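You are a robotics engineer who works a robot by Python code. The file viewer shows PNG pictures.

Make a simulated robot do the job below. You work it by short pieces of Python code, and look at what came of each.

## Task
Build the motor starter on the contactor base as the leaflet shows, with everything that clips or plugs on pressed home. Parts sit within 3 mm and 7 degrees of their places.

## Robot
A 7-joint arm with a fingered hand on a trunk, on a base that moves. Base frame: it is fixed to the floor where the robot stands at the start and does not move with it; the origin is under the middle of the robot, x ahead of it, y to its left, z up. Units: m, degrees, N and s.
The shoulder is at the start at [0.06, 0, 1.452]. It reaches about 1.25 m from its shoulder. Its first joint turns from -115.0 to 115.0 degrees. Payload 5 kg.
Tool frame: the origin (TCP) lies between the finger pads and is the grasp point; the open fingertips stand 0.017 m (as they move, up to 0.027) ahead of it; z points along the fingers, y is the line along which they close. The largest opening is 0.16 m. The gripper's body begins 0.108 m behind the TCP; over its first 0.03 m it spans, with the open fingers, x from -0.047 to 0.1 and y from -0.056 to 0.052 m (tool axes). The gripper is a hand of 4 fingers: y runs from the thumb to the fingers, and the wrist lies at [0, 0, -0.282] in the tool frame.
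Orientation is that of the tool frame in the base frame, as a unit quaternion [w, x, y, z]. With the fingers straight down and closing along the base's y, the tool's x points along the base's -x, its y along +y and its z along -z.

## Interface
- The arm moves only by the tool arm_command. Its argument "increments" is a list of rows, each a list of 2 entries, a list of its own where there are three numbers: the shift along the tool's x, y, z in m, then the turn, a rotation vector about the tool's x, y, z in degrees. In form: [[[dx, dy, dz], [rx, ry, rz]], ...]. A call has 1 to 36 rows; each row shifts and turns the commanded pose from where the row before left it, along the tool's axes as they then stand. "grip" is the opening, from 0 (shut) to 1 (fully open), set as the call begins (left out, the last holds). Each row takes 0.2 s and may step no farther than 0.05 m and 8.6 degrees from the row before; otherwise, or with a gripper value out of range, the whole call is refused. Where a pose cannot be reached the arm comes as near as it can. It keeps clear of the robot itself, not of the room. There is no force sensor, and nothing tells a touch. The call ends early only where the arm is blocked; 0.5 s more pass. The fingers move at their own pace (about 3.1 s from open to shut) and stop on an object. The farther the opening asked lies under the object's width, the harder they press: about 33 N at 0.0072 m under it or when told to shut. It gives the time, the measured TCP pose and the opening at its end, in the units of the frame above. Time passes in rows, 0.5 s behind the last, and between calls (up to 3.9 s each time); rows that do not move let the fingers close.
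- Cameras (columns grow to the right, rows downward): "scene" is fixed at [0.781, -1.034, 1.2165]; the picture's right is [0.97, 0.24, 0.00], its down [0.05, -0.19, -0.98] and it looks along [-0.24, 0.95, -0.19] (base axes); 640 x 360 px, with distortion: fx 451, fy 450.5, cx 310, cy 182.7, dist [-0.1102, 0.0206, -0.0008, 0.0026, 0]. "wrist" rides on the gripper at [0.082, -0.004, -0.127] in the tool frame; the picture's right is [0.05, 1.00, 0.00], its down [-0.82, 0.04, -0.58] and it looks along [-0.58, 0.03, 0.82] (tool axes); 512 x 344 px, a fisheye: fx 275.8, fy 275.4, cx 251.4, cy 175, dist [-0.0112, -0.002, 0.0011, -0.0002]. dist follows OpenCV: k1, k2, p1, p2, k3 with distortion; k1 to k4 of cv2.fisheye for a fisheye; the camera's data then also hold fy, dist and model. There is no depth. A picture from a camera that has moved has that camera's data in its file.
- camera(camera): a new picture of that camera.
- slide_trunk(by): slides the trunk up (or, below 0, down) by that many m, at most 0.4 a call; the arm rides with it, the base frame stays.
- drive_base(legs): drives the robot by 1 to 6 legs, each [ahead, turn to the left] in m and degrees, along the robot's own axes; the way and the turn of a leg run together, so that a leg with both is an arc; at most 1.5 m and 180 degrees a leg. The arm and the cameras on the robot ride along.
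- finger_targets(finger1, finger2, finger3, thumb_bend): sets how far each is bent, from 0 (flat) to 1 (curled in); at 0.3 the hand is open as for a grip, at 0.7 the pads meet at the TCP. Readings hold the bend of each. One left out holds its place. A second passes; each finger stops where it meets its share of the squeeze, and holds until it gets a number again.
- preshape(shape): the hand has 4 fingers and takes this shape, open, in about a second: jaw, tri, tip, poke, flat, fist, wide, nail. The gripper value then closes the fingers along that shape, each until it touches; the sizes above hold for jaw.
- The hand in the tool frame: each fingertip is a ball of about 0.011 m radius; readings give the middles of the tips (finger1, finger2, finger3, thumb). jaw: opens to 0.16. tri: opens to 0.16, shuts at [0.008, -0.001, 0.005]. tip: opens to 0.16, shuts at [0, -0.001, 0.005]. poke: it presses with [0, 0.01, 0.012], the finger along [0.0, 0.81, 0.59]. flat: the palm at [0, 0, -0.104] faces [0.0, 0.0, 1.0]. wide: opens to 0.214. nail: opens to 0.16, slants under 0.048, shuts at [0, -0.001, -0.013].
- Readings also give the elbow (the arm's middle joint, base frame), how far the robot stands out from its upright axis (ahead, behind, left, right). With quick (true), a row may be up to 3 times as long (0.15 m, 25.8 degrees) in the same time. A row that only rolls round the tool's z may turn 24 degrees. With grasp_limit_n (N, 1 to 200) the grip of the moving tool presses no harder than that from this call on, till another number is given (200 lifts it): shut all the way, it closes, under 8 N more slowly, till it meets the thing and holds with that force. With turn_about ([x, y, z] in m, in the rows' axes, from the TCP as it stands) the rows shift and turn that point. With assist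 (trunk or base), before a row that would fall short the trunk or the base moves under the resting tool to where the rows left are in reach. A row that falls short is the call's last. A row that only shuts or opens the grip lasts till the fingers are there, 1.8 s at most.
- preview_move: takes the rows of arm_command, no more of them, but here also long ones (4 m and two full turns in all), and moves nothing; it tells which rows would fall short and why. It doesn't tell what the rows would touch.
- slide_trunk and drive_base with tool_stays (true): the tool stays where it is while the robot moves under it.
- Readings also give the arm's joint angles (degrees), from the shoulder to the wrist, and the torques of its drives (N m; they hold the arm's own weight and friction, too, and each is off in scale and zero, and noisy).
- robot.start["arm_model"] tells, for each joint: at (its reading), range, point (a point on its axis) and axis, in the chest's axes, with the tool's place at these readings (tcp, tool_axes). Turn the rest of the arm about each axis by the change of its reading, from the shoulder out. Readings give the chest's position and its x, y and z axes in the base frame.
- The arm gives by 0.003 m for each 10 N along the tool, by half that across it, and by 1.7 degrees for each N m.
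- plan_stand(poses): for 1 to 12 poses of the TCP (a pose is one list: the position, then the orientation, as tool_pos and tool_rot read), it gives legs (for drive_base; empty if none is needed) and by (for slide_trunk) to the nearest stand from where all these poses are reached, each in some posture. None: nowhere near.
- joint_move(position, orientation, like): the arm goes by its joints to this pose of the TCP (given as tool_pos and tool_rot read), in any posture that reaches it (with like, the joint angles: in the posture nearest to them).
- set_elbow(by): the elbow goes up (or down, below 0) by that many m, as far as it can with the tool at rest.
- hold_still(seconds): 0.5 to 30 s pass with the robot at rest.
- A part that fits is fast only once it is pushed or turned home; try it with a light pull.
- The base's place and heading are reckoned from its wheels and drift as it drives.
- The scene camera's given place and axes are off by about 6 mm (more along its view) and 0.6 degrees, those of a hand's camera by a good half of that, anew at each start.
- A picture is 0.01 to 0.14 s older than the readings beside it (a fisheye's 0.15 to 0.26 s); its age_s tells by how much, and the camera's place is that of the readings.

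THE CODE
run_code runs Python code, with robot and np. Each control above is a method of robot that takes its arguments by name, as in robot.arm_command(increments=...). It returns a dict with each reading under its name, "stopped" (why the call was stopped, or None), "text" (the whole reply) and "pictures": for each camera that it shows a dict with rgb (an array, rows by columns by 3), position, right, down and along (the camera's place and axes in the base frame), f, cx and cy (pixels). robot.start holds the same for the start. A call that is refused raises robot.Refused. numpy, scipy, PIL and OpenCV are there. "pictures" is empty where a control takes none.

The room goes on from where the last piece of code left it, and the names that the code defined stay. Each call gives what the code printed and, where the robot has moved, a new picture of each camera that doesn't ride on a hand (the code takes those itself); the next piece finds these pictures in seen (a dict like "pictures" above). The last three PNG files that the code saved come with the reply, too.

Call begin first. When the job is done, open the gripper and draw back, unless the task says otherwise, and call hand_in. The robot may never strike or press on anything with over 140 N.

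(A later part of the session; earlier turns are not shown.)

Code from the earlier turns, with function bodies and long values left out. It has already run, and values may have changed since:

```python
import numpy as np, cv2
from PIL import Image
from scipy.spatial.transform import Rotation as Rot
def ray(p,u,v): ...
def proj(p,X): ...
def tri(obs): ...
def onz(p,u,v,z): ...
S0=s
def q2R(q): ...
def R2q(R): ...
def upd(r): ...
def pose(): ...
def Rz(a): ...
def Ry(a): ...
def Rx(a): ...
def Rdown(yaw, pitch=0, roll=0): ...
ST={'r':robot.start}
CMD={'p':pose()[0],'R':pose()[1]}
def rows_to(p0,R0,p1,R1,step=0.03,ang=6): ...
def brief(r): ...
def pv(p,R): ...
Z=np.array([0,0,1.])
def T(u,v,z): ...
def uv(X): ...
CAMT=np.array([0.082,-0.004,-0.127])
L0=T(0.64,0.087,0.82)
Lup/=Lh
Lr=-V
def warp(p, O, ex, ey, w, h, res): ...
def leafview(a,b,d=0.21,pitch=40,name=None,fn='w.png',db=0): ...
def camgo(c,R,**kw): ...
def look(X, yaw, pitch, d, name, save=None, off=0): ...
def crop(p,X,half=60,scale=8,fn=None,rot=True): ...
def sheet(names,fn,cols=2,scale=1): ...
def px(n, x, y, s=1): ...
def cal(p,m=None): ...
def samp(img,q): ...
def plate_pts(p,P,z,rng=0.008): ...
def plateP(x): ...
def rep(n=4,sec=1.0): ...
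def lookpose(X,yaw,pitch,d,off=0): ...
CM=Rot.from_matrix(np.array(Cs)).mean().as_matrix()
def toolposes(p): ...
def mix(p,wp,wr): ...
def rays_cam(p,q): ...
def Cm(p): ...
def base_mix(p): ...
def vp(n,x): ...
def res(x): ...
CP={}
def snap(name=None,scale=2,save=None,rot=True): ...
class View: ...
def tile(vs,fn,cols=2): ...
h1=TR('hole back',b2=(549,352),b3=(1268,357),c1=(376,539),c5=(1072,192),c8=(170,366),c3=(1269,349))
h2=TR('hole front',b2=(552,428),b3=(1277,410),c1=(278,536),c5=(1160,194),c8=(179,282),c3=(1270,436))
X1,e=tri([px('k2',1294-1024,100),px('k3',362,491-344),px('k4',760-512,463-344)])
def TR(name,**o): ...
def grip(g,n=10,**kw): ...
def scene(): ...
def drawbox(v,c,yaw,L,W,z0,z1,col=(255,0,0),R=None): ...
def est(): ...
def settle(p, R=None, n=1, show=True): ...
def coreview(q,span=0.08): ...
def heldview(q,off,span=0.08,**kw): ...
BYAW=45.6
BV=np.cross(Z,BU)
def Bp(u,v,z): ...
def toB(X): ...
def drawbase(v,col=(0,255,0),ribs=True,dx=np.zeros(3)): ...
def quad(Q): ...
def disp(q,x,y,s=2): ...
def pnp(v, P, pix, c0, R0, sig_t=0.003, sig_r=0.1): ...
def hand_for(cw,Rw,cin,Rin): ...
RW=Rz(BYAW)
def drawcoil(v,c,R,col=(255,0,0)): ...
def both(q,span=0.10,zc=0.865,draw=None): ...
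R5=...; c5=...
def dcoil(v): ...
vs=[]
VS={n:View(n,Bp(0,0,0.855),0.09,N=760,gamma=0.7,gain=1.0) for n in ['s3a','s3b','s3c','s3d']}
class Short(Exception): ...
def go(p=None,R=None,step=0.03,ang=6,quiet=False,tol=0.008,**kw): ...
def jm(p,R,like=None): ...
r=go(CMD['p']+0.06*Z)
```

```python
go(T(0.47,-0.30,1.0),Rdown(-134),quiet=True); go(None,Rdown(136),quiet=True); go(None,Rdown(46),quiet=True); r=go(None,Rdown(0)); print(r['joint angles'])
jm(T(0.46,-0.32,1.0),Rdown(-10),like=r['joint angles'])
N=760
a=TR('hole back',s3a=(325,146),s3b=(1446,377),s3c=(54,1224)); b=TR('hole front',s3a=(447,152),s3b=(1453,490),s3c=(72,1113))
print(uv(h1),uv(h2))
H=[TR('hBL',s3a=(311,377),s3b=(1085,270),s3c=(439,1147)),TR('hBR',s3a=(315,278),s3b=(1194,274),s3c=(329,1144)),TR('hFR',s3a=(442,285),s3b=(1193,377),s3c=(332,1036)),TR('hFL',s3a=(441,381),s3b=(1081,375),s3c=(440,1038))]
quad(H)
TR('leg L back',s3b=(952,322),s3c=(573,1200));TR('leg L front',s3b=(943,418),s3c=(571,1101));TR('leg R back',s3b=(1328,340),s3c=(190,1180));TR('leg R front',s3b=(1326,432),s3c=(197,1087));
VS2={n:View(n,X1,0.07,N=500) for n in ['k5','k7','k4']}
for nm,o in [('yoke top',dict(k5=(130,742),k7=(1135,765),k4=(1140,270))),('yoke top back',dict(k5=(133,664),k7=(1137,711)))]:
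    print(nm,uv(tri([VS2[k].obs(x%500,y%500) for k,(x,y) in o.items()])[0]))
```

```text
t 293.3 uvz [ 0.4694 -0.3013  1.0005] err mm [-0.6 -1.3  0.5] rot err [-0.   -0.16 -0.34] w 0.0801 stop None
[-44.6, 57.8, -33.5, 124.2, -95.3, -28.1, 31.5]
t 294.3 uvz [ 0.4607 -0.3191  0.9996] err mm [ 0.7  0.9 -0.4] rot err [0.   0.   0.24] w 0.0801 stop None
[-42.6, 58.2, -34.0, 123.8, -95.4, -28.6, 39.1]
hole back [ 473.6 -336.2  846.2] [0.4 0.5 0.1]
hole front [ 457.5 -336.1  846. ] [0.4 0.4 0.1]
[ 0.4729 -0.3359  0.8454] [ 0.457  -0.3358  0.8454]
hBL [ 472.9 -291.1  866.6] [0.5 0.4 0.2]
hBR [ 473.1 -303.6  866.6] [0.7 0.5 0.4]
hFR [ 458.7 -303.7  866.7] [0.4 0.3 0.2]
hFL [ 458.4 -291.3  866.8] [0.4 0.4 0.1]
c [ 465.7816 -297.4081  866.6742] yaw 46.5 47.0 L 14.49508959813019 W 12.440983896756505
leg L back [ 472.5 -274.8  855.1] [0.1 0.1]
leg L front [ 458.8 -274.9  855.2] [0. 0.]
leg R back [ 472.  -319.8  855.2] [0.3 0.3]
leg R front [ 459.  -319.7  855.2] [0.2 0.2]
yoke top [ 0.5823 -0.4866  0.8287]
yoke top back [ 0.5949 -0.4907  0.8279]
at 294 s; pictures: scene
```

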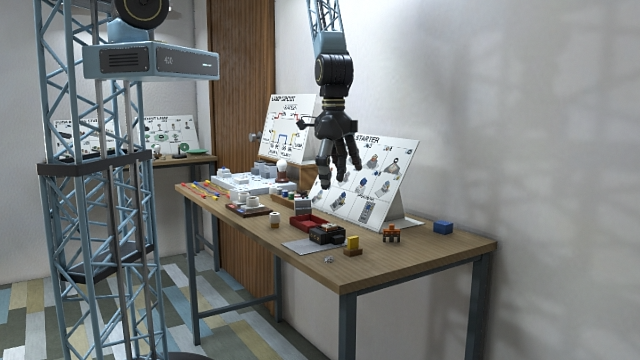

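```python
jm(T(0.46,-0.32,1.0),Rdown(-44.4),like=[-15.5,56.8,-0.7,121.3,0,5,-30])
upd(robot.preshape(shape='tip')); r=grip(0.0,16,grasp_limit_n=20); print(r['fingertips'])
RB=Rdown(BYAW-90)
go(Bp(0.001,0,0.90),RB); q=settle(Bp(0.001,0,0.889))
def state(tag=''):
    r=ST['r']; print(tag,'cmd z',round(CMD['p'][2]*1000,1),'w',r['gripper_width'],r['fingertips'][1],r['fingertips'][3],r['joint torques'])
def dc(v): drawcoil(v,Bp(0,0,0.866),RW)
state(); vs=[both(q,draw=dc,span=0.085)]
for zz in (0.884,0.881,0.878):
    go(Bp(0.001,0,zz),step=0.0015,quiet=True); q=settle(CMD['p']); state(); vs.append(both(q,draw=dc,span=0.085))
tile(vs,'a.png')
```

```text
t 298.4 uvz [ 0.4593 -0.3205  0.9992] err mm [-0.7 -0.5 -0.8] rot err [-0.11 -0.04  0.2 ] w 0.0801 stop None
[-12.2, 50.6, 0.2, 123.9, -2.2, 5.3, -31.2]
[[0.03, 0.1001, 0.0027], [-0.0007, 0.0063, 0.0062], [-0.03, 0.1, 0.0018], [-0.0003, -0.0113, 0.0042]]
t 309.1 uvz [ 0.4667 -0.2971  0.8999] err mm [ 0.4  0.5 -0.1] rot err [-0.11 -0.04  0.2 ] w 0.0 stop None
est-cmd mm [-0.1 -0.   0.3] rot [-0.1  -0.09  0.13]
 cmd z 889.0 w 0.0 [-0.0007, 0.0063, 0.0062] [-0.0003, -0.0113, 0.0042] [0.62, -41.42, 0.19, 0.0, -0.13, 0.05, -0.21]
est-cmd mm [ 0.8 -0.6 -0.1] rot [-0.07 -0.09  0.12]
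 cmd z 884.0 w 0.0 [-0.0007, 0.0063, 0.0062] [-0.0003, -0.0113, 0.0042] [2.29, -41.02, 1.45, -0.08, -0.34, -0.22, -0.09]
est-cmd mm [-0.1 -0.6  1.7] rot [-0.08  0.03  0.11]
 cmd z 881.0 w 0.0 [-0.0007, 0.0063, 0.0062] [-0.0002, -0.0113, 0.0025] [2.89, -38.98, -1.77, 0.1, -0.24, -0.16, -0.33]
est-cmd mm [ 0.3 -0.2  3.5] rot [-0.08  0.08  0.07]
 cmd z 878.0 w 0.0 [-0.0007, 0.0063, 0.0062] [-0.0002, -0.0113, 0.0025] [1.95, -35.04, 0.93, -0.72, -0.2, -0.35, -0.01]
at 315 s; pictures: scene, a.png
```

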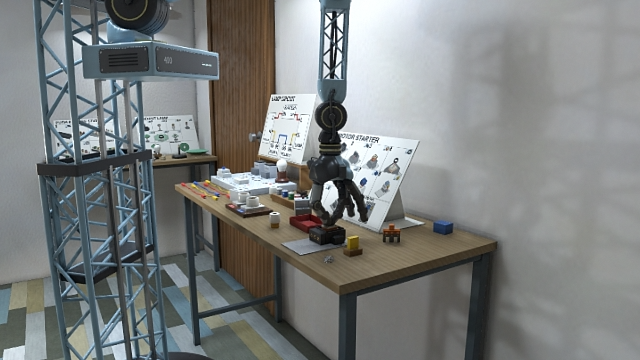

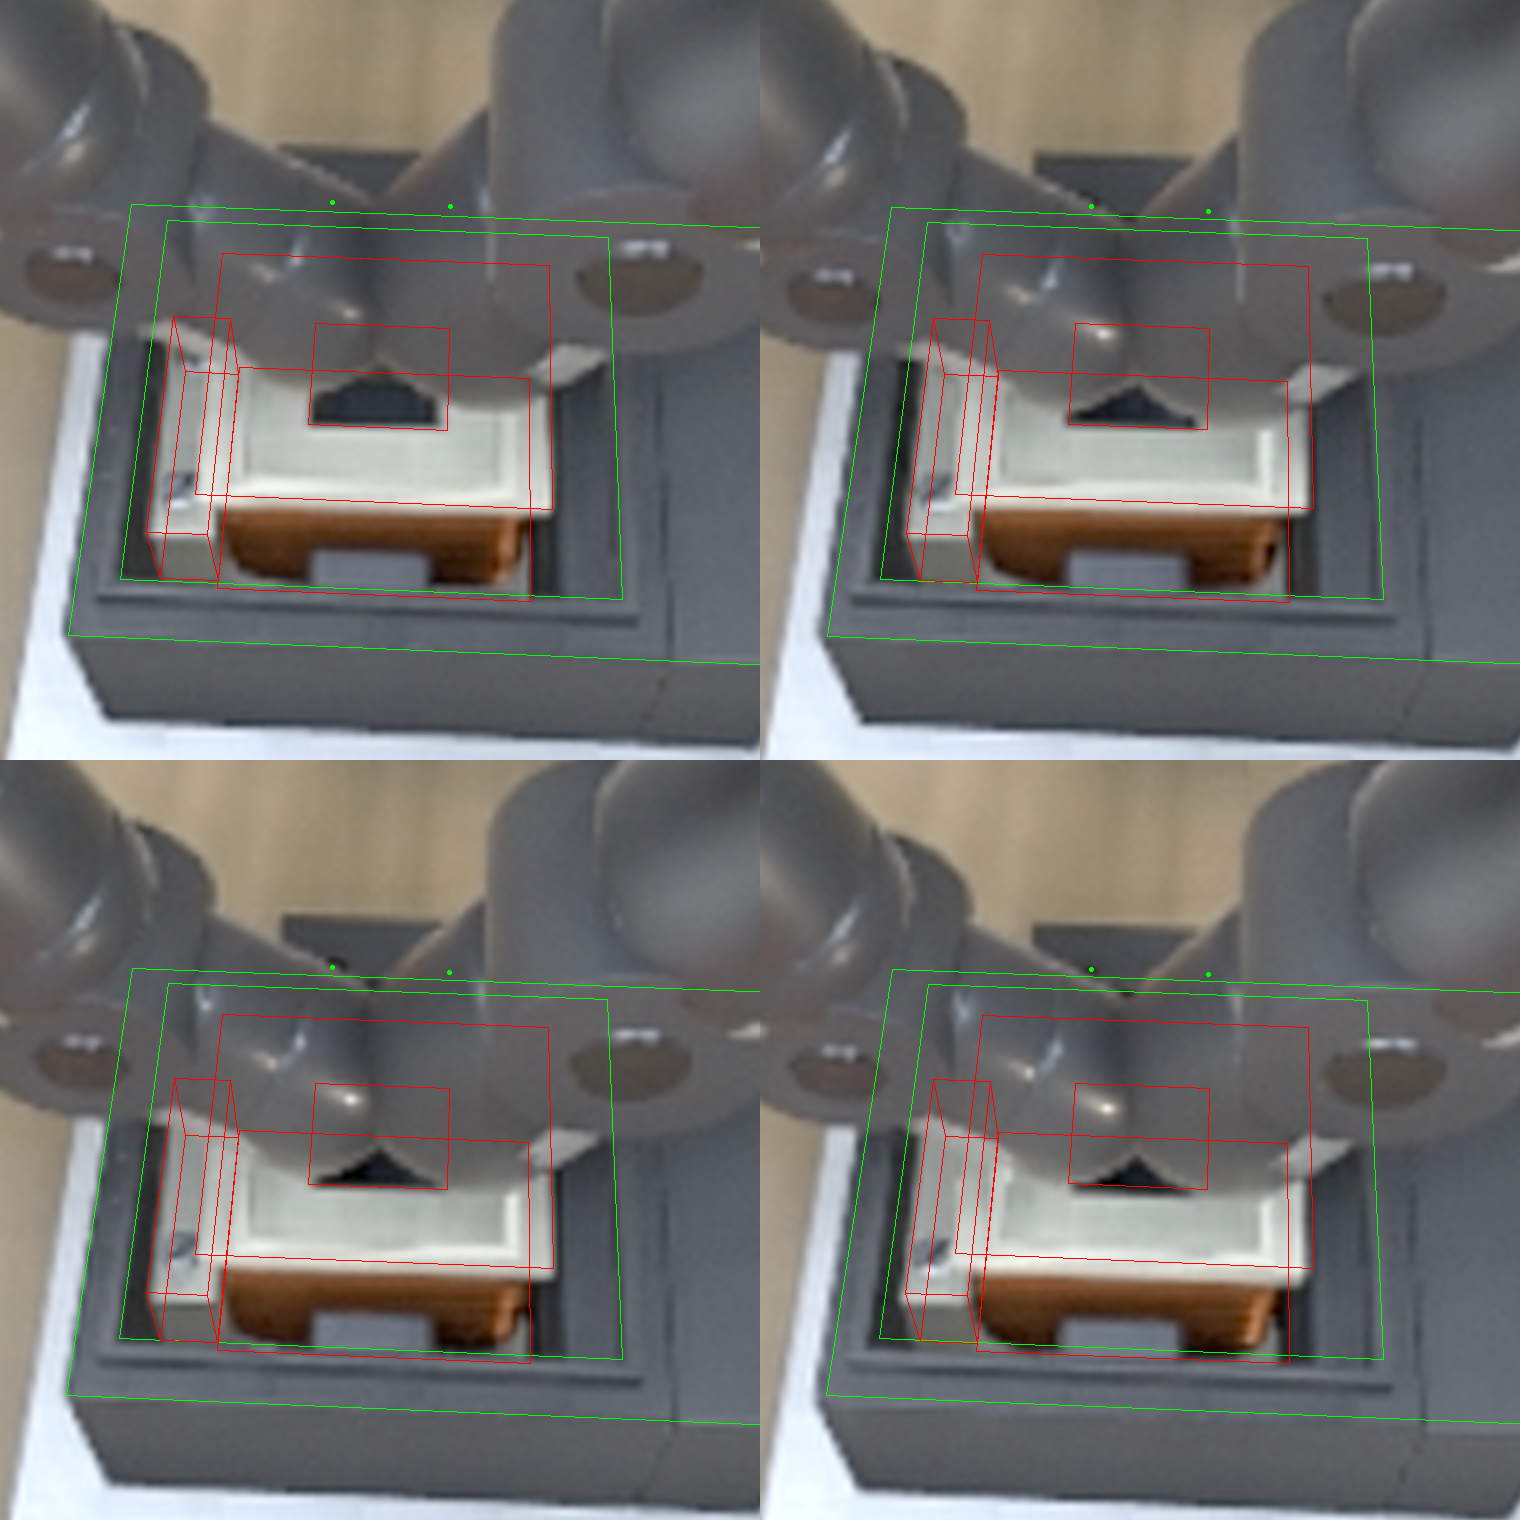

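```python
def snapc(name=None):
    # picture under contact: pose from the readings alone
    q=snap(name); p=dict(q); 
    raw=robot.camera(camera='wrist')['pictures']['wrist']; raw['tp'],raw['tR']=pose(); raw['cp'],raw['cR']=raw['tp'],raw['tR']
    m=mix(raw,(.5,.5,0),(.5,.5,0)); q=cal(m); q['R']=Cm(m)@CM.T; q['t']=m['position']-q['R']@CAMT
    if name: CP[name]=q
    return q
vs=[]
for zz in (0.875,0.872):
    go(Bp(0.001,0,zz),step=0.0015,quiet=True,tol=0.02); upd(robot.hold_still(seconds=0.5)); q=snapc(); state(); print(toB(q['t'])); vs.append(both(q,draw=dc,span=0.085))
go(Bp(0.001,0,0.90),step=0.004,tol=0.02); q=settle(CMD['p']); state(); vs.append(both(q,draw=dc,span=0.085))
tile(vs,'a.png')
```

```text
cmd z 875.0 w 0.0 [-0.0007, 0.0063, 0.0062] [-0.0004, -0.0098, 0.0036] [1.17, -34.12, 1.36, -1.35, -0.09, -0.81, -0.01]
[ 0.0008 -0.0003  0.883 ]
 cmd z 872.0 w 0.0 [-0.0007, 0.0063, 0.0062] [0.0001, -0.0113, 0.0032] [0.99, -29.41, 1.35, -2.23, -0.39, -1.01, -0.17]
[0.0004 0.0004 0.8829]
t 319.3 uvz [ 0.4663 -0.2976  0.9002] err mm [0.  0.  0.2] rot err [-0.13 -0.3   0.24] w 0.0 stop None
est-cmd mm [ 0.3 -0.   0. ] rot [-0.08 -0.21  0.15]
 cmd z 900.0 w 0.0 [-0.0007, 0.0063, 0.0062] [0.0001, -0.0113, 0.0032] [1.64, -41.32, -0.28, 0.86, -0.21, 0.07, -0.24]
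at 320 s; pictures: scene, a.png
```

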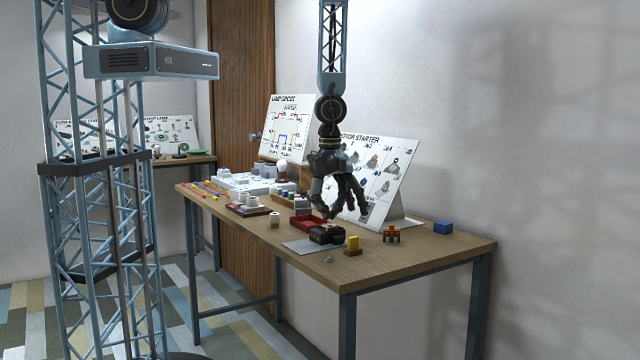

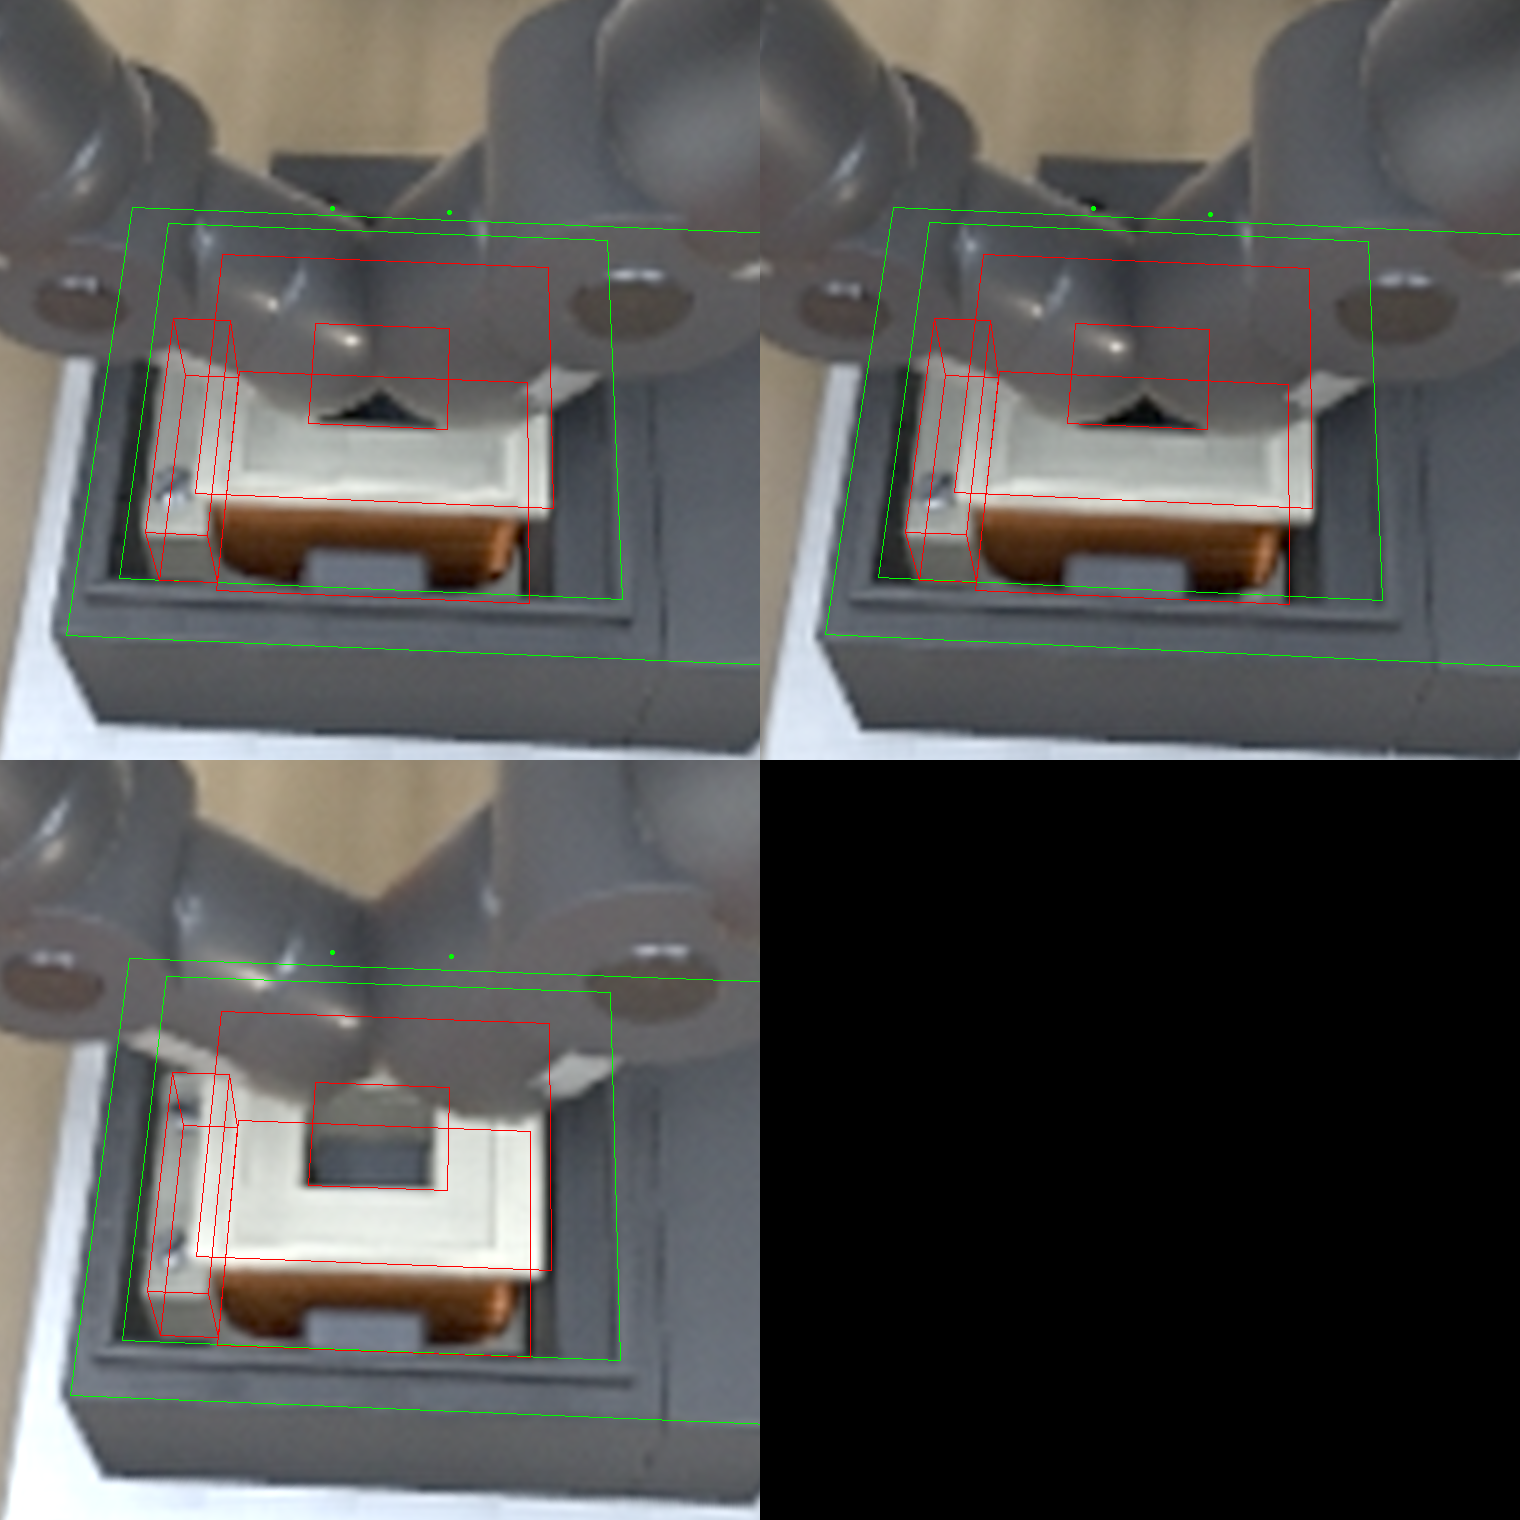

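```python
def onplane(v,x,y,P,n):
    o,d=v.ray(x,y); return o+d*((P-o)@n)/(d@n)
v=View('s2a',Bp(0,0,0.85),0.09,N=760,gamma=0.5,gain=1.6)
for nm,(x,y,vv) in dict(rimtop=(400,158,-23.4),floor=(250,250,-23.4),rib=(312,232,-23.4),rib2=(455,240,-23.4),yoke=(385,280,-16.3),legtop=(385,238,-16.3),yoke2=(380,445,5.5),legtop2=(380,413,5.5)).items():
    print(nm,toB(onplane(v,x,y,Bp(0,vv/1000,0),BV))*1000)
v2=View('s2b',Bp(0,0,0.85),0.09,N=760,gamma=0.5,gain=1.6)
tile([v,v2],'a.png')
Image.fromarray(warp(CP['L2'],L0+0.30*Lr+0.25*Lup,Lr,-Lup,0.115,0.075,12000)).save('b.png')
```

```text
rimtop [ -1.1717 -23.4    861.7682]
floor [ 17.9241 -23.4    830.9686]
rib [  9.5708 -23.4    838.1293]
rib2 [ -8.8455 -23.4    837.586 ]
yoke [ -0.07   -16.3    840.6138]
legtop [  0.1585 -16.3    854.4716]
yoke2 [ -0.3546   5.5    841.2699]
legtop2 [ -0.1683   5.5    854.6666]
at 320 s; pictures: a.png, b.png
```

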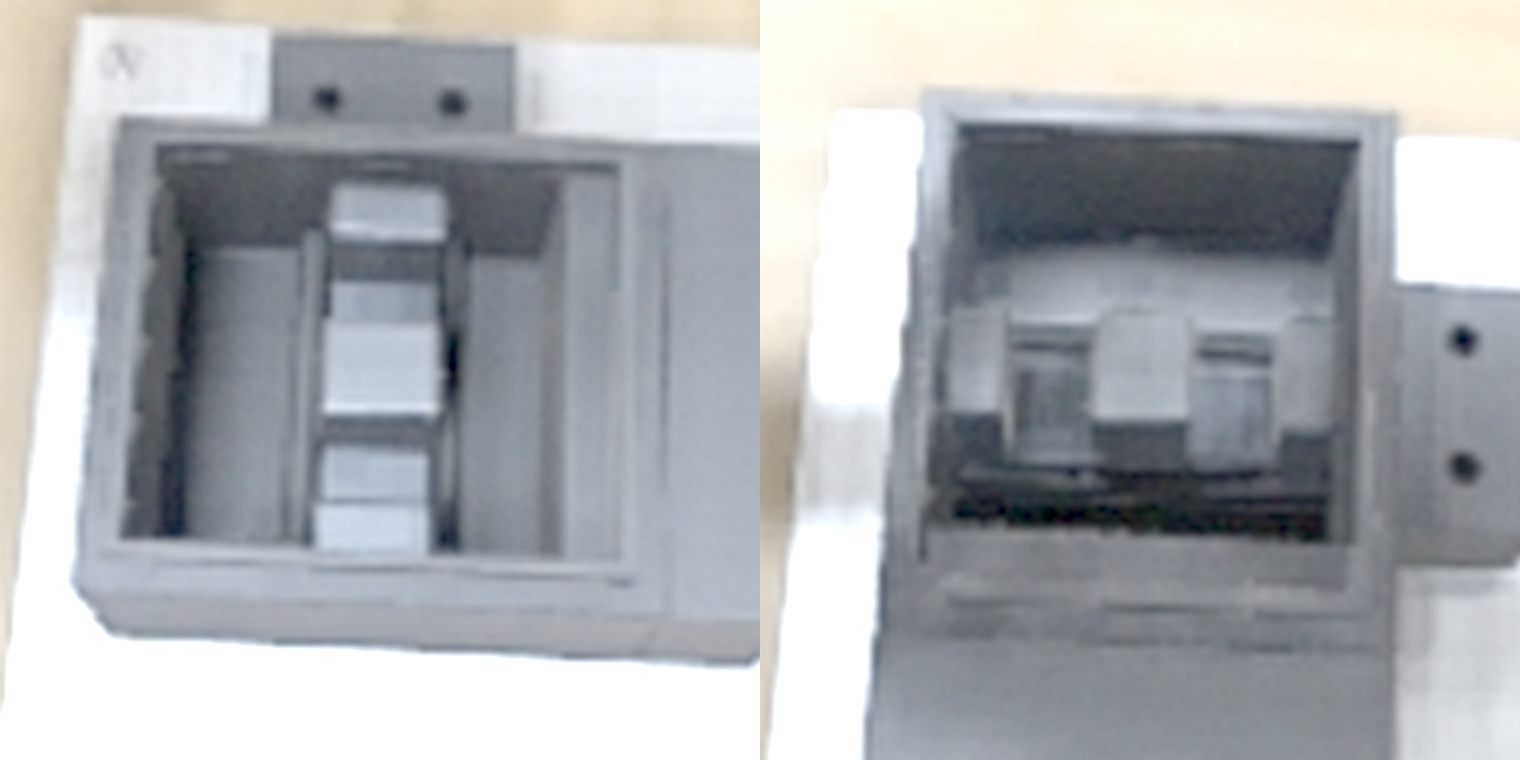

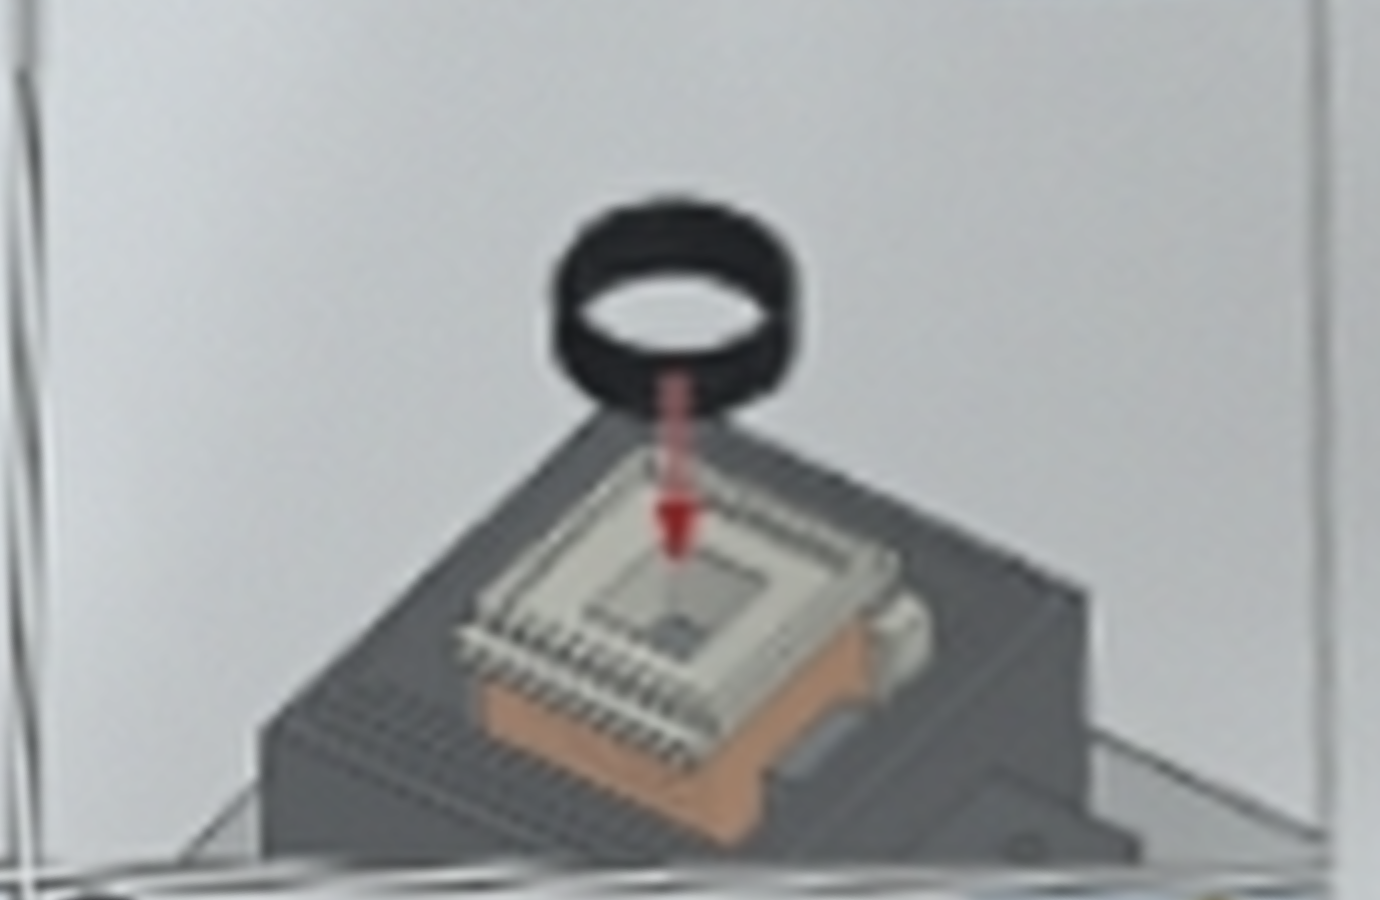

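```python
go(Bp(0,0,0.95)); grip(1.0,10)
X3=T(0.388,-0.425,0.827)
go(T(0.40,-0.43,0.95),Rdown(-44))
for i,(yaw,pit,d,off_) in enumerate([(-44,0,0.225,10),(-100,10,0.25,5),(46,15,0.26,5),(46,-15,0.21,10)]):
    if i==2: go(T(0.38,-0.43,0.93),Rdown(-30),quiet=True)
    look(X3,yaw,pit,d,'p%d'%i,off=off_)
VS={n:View(n,X3,0.05,N=600,gamma=1.0) for n in ['p0','p1','p2','p3']}
tile(list(VS.values()),'a.png',2); sheet(list(VS),'b.png',2)
```

```text
t 321.0 uvz [ 0.4639 -0.2981  0.9506] err mm [-1.4 -0.5  0.6] rot err [-0.13 -0.3   0.24] w 0.0 stop None
t 325.2 uvz [ 0.4001 -0.4304  0.9499] err mm [ 0.1 -0.4 -0.1] rot err [ 0.09 -0.21 -0.16] w 0.1593 stop None
t 326.6 uvz [ 0.3927 -0.4097  0.9022] err mm [ 0.7  1.2 -1.2] rot err [-0.02 -0.26 -0.16] w 0.1593 stop None
t 329.5 uvz [ 0.4403 -0.3952  0.9068] err mm [ 1.3  0.1 -0. ] rot err [ 0.    0.03 -0.02] w 0.1593 stop None
t 335.9 uvz [ 0.315  -0.4202  0.9078] err mm [-0.3  0.8 -0.6] rot err [ 0.06  0.12 -0.05] w 0.1593 stop None
t 337.9 uvz [ 0.3963 -0.4209  0.8882] err mm [-0.5  0.1 -1.5] rot err [-0.16  0.18  0.11] w 0.1593 stop None
at 338 s; pictures: scene, a.png, b.png
```

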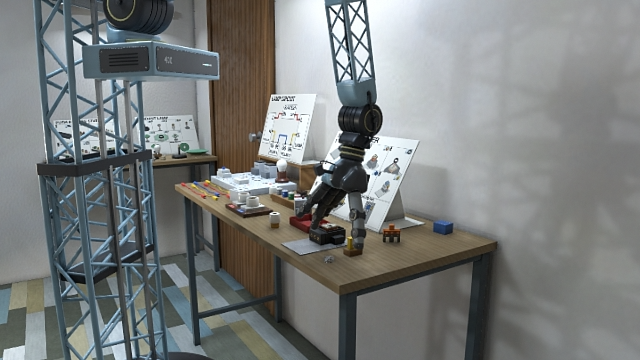

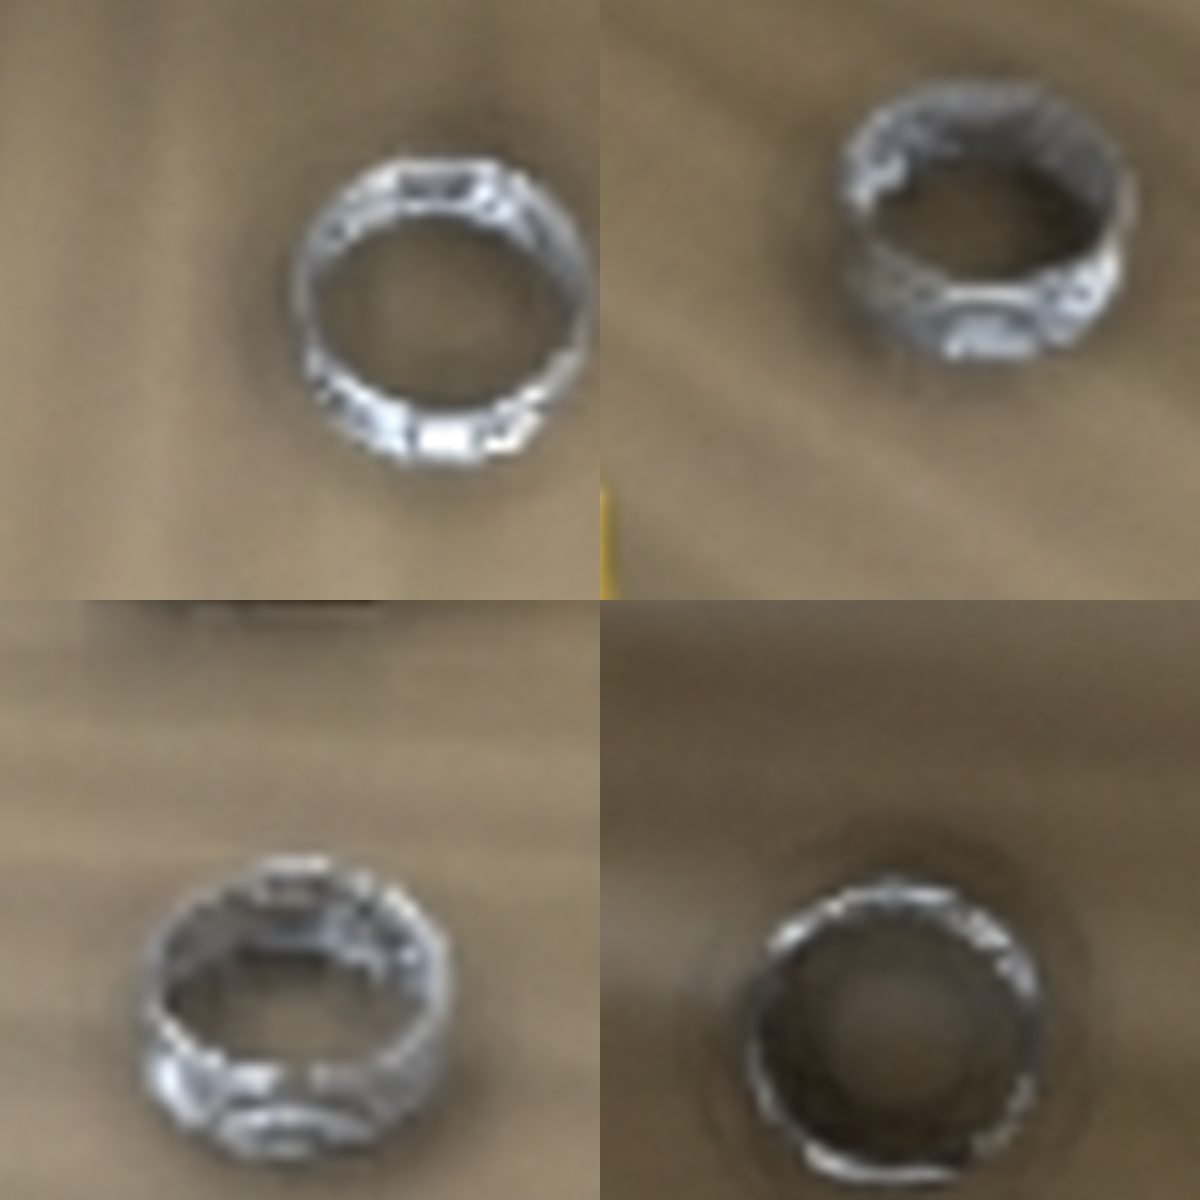

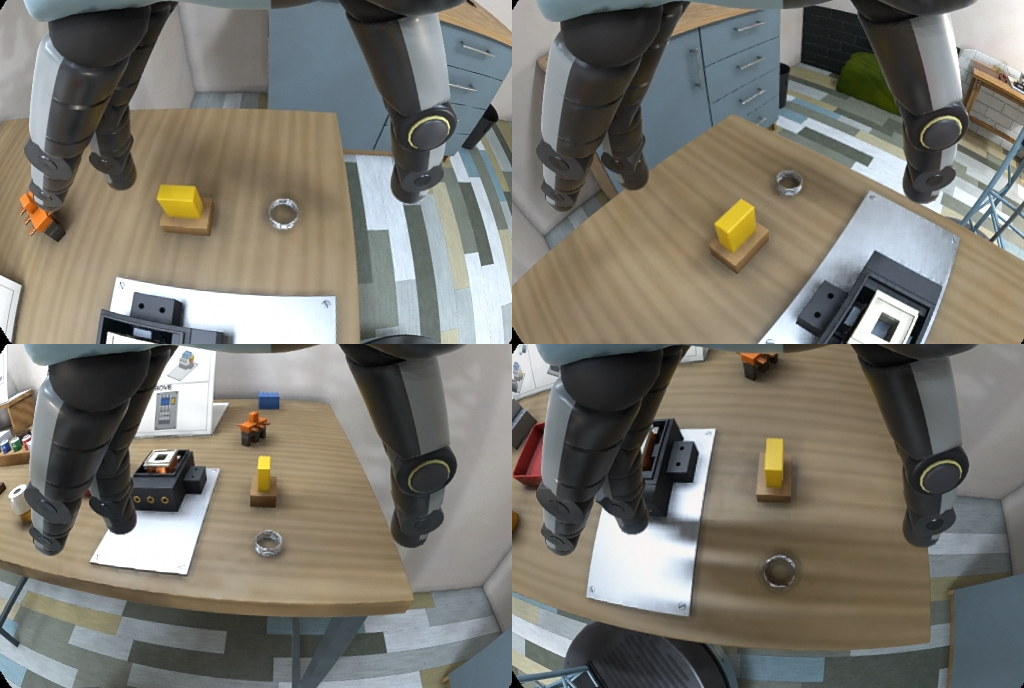

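```python
go(CMD['p']+0.05*Z)
SP=TR('spring',p0=(443,310),p1=(986,220),p2=(298,1008),p3=(894,1030))
def drawring(v,c,R=np.eye(3),d=0.0245,h=0.009,col=(255,0,0)):
    a=np.linspace(0,2*np.pi,41)
    for zz in (-h/2,h/2):
        P=c+np.stack([d/2*np.cos(a),d/2*np.sin(a),zz+0*a],1)@R.T
        for i in range(40): v.line(P[i],P[i+1],col)
for v in VS.values(): drawring(v,SP)
tile(list(VS.values()),'a.png',2)
```

```text
t 338.8 uvz [ 0.3944 -0.4196  0.9391] err mm [-2.4  1.4 -0.6] rot err [-0.28 -0.14  0.24] w 0.1593 stop None
spring [ 376.3 -424.8  826.6] [0.3 0.5 0.4 0.8]
at 339 s; pictures: scene, a.png
```

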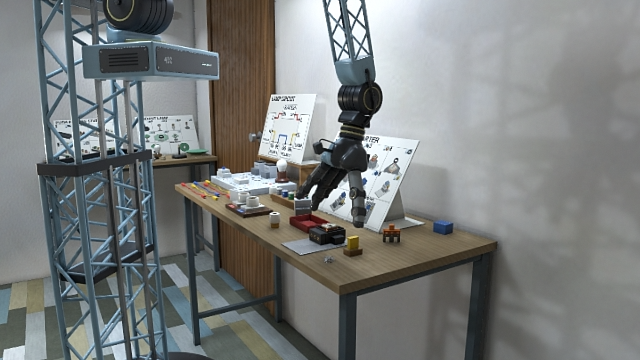

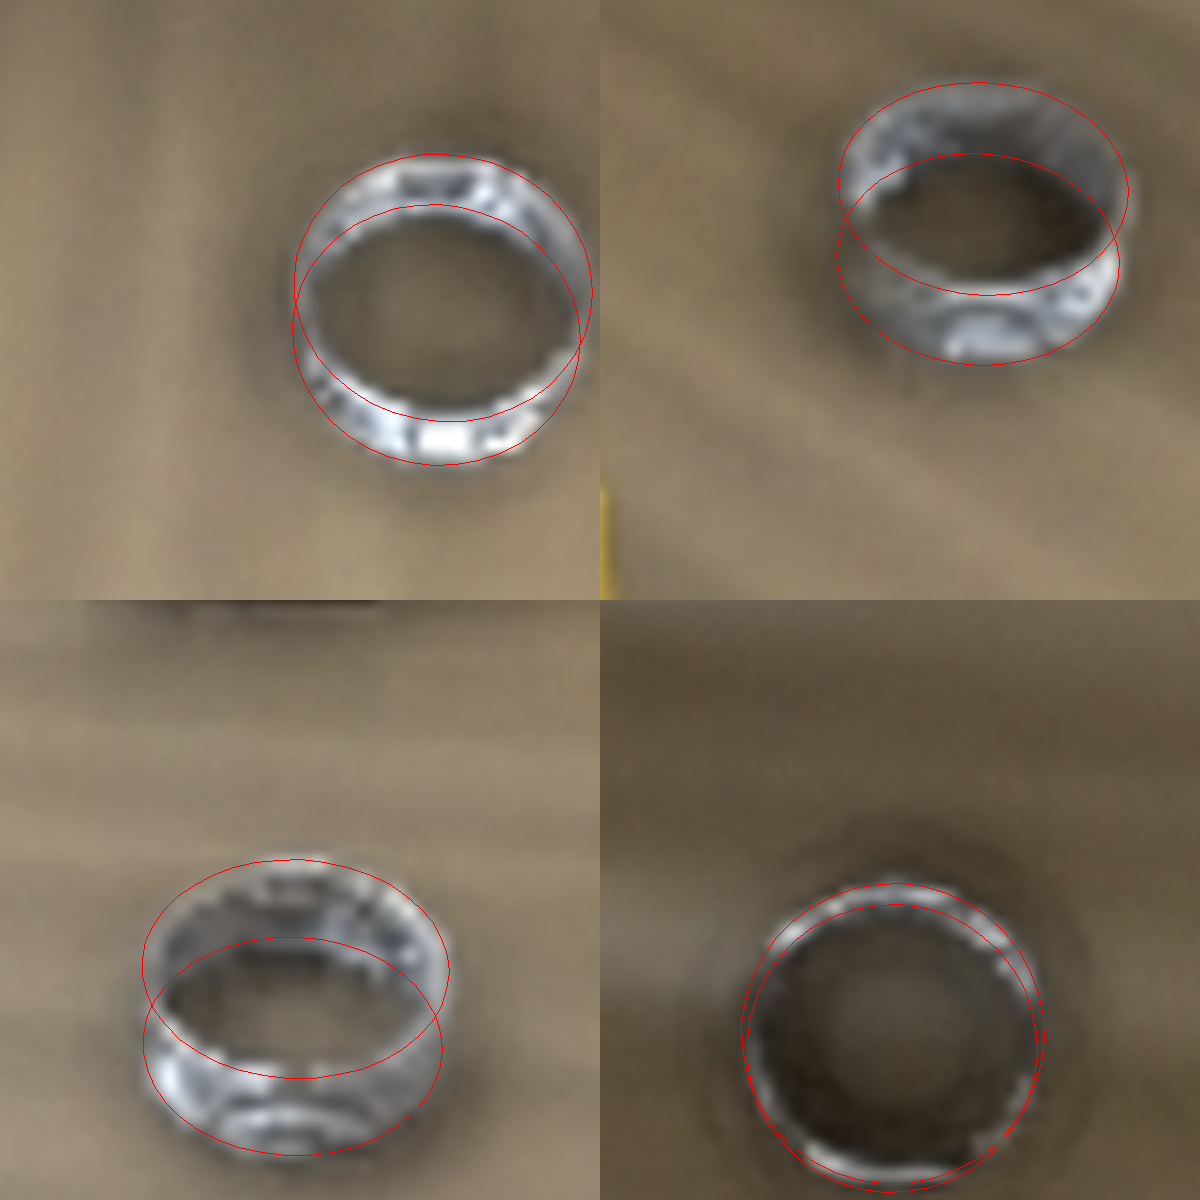

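```python
def yawgo(p,y0,y1,**kw):
    n=int(np.ceil(abs(y1-y0)/90)); p0=CMD['p'].copy()
    for i in range(1,n+1): r=go(p0+(np.array(p)-p0)*i/n,Rdown(y0+(y1-y0)*i/n),quiet=True,ang=8,**kw)
    brief(r); print(r['joint angles'])
go(T(0.39,-0.425,0.95),Rdown(46),quiet=True); upd(robot.preshape(shape='nail')); grip(0.19,12)
yawgo(T(0.38,-0.425,0.95),46,-210)
RS=Rdown(-210); ps=np.r_[SP[:2],0.85]+RS@np.array([0,0.0015,0])
go(ps,RS,step=0.02,quiet=True); q=settle(ps); v1=View(q,SP,0.08,N=500); drawring(v1,SP)
ps[2]=0.8243; go(ps,step=0.005,quiet=True); q=settle(ps); v2=View(q,SP,0.08,N=500); drawring(v2,SP); state()
tile([v1,v2],'a.png')
```

```text
t 353.7 uvz [ 0.3796 -0.4254  0.9501] err mm [-0.4 -0.4  0.1] rot err [-0.01  0.26 -0.27] w 0.0313 stop None
[-4.6, 57.2, -7.7, 120.0, 63.8, 7.0, 57.1]
est-cmd mm [ 0.2 -0.3  0.3] rot [-0.11  0.21 -0.09]
est-cmd mm [-0.5 -1.7  2.1] rot [-0.08 -1.1   0.03]
 cmd z 824.3 w 0.0306 [0.0008, 0.0248, -0.0118] [-0.0004, -0.0276, -0.0134] [-1.03, -41.75, 5.74, -2.59, -0.22, 0.49, 0.07]
at 359 s; pictures: scene, a.png
```

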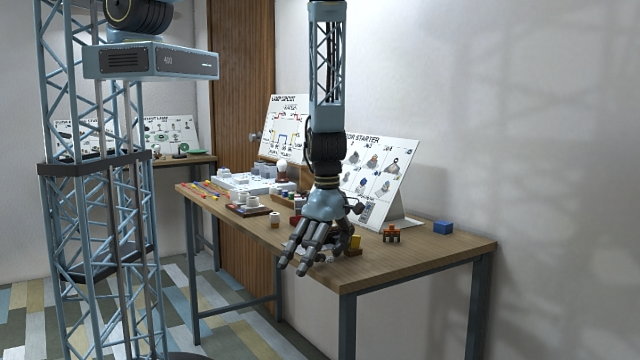

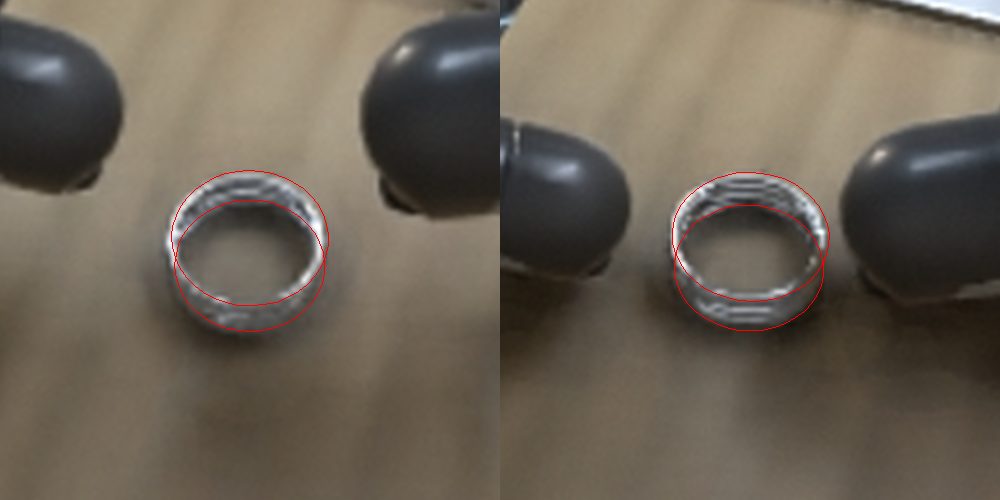

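```python
s=scene(); q=snap(save='w.png')
go(CMD['p']+0.07*Z,step=0.01); upd(robot.hold_still(seconds=0.5))
s2=scene(); q=snap('y0',save='b.png')
tile([View(x,T(0.44,-0.42,0.85),0.2,N=500,gamma=0.8) for x in (S0,s,s2)],'a.png',3)
```

```text
t 360.6 uvz [ 0.374  -0.4256  0.8929] err mm [-0.8 -0.5 -1.4] rot err [ 0.    0.   -0.02] w 0.0307 stop None
at 361 s; pictures: scene, w.png, b.png, a.png
```

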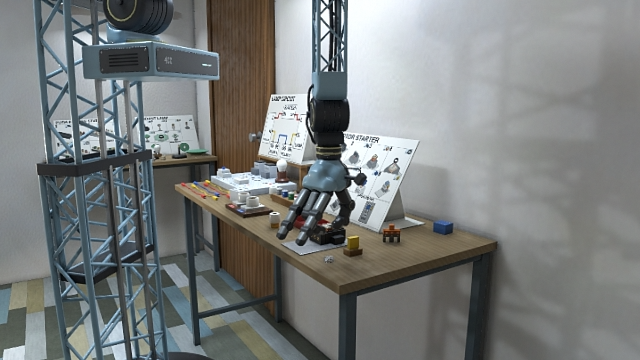

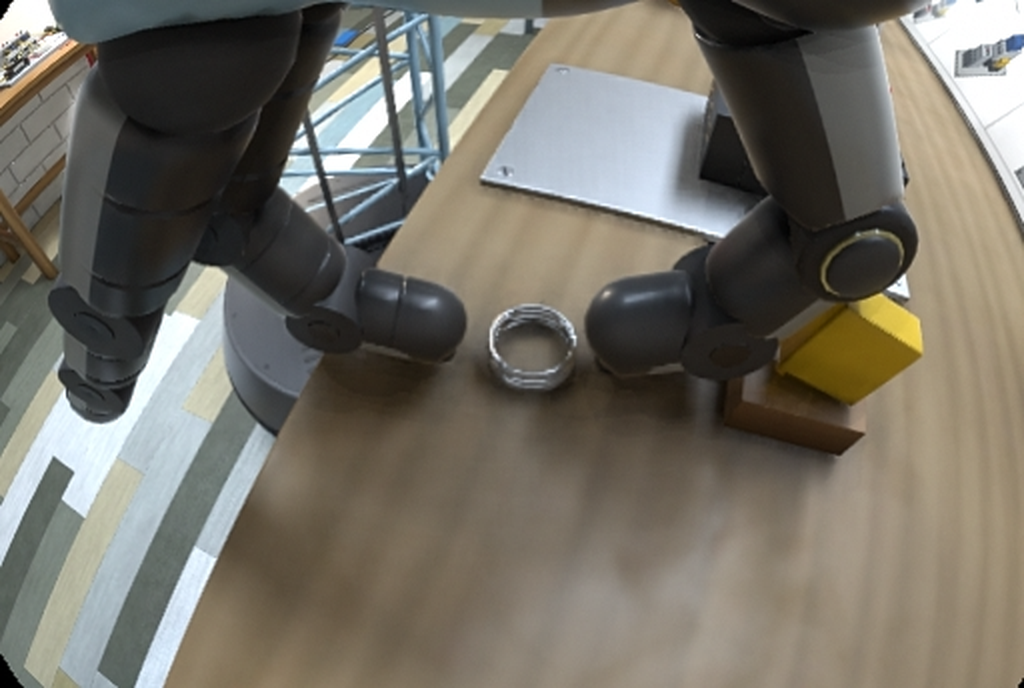

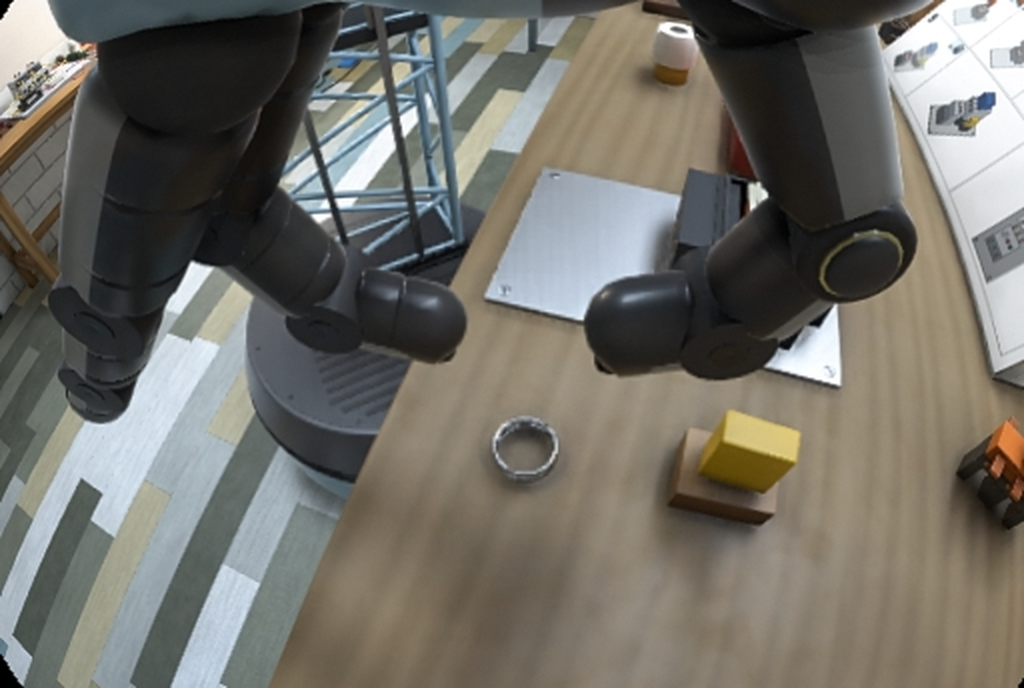

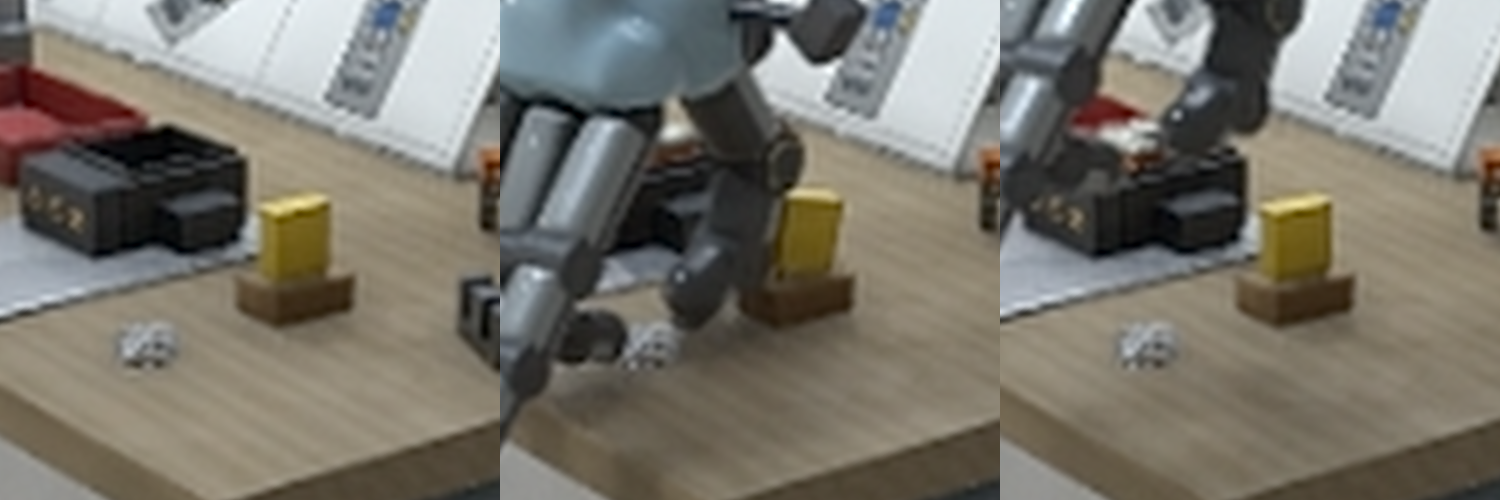

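```python
for xy in [(405,372),(335,525),(300,610)]: print('edge',uv(onz(*disp(q,*xy),0.822)))
for xy in [(668,503),(762,524)]: print('holder',uv(onz(*disp(q,*xy),0.822)))
RS=Rdown(-252); ps=np.r_[SP[:2],0.893]+RS@np.array([0,0.0008,0]); r=go(ps,RS); print(r['joint angles'])
for t_ in ([0.03,0.095,0],[-0.03,0.095,0],[0,-0.075,0]): print(uv(ps+RS@np.array(t_)))
ps[2]=0.845; go(ps,step=0.01,quiet=True); q=settle(ps); snap(save='w.png');
```

```text
edge [ 0.315  -0.4047  0.822 ]
edge [ 0.3148 -0.4778  0.822 ]
edge [ 0.315  -0.5145  0.822 ]
holder [ 0.4346 -0.4315  0.822 ]
holder [ 0.4746 -0.4319  0.822 ]
t 362.9 uvz [ 0.3753 -0.4239  0.8918] err mm [-0.3  0.6 -1.2] rot err [-0.27  0.31 -0.02] w 0.0307 stop None
[8.6, 63.9, 6.4, 116.8, 85.2, -6.0, 71.0]
[ 0.2776 -0.4063  0.893 ]
[ 0.3058 -0.3533  0.893 ]
[ 0.4418 -0.4596  0.893 ]
est-cmd mm [ 0.3 -0.  -0.1] rot [-0.11  0.13  0.09]
at 365 s; pictures: scene, w.png
```

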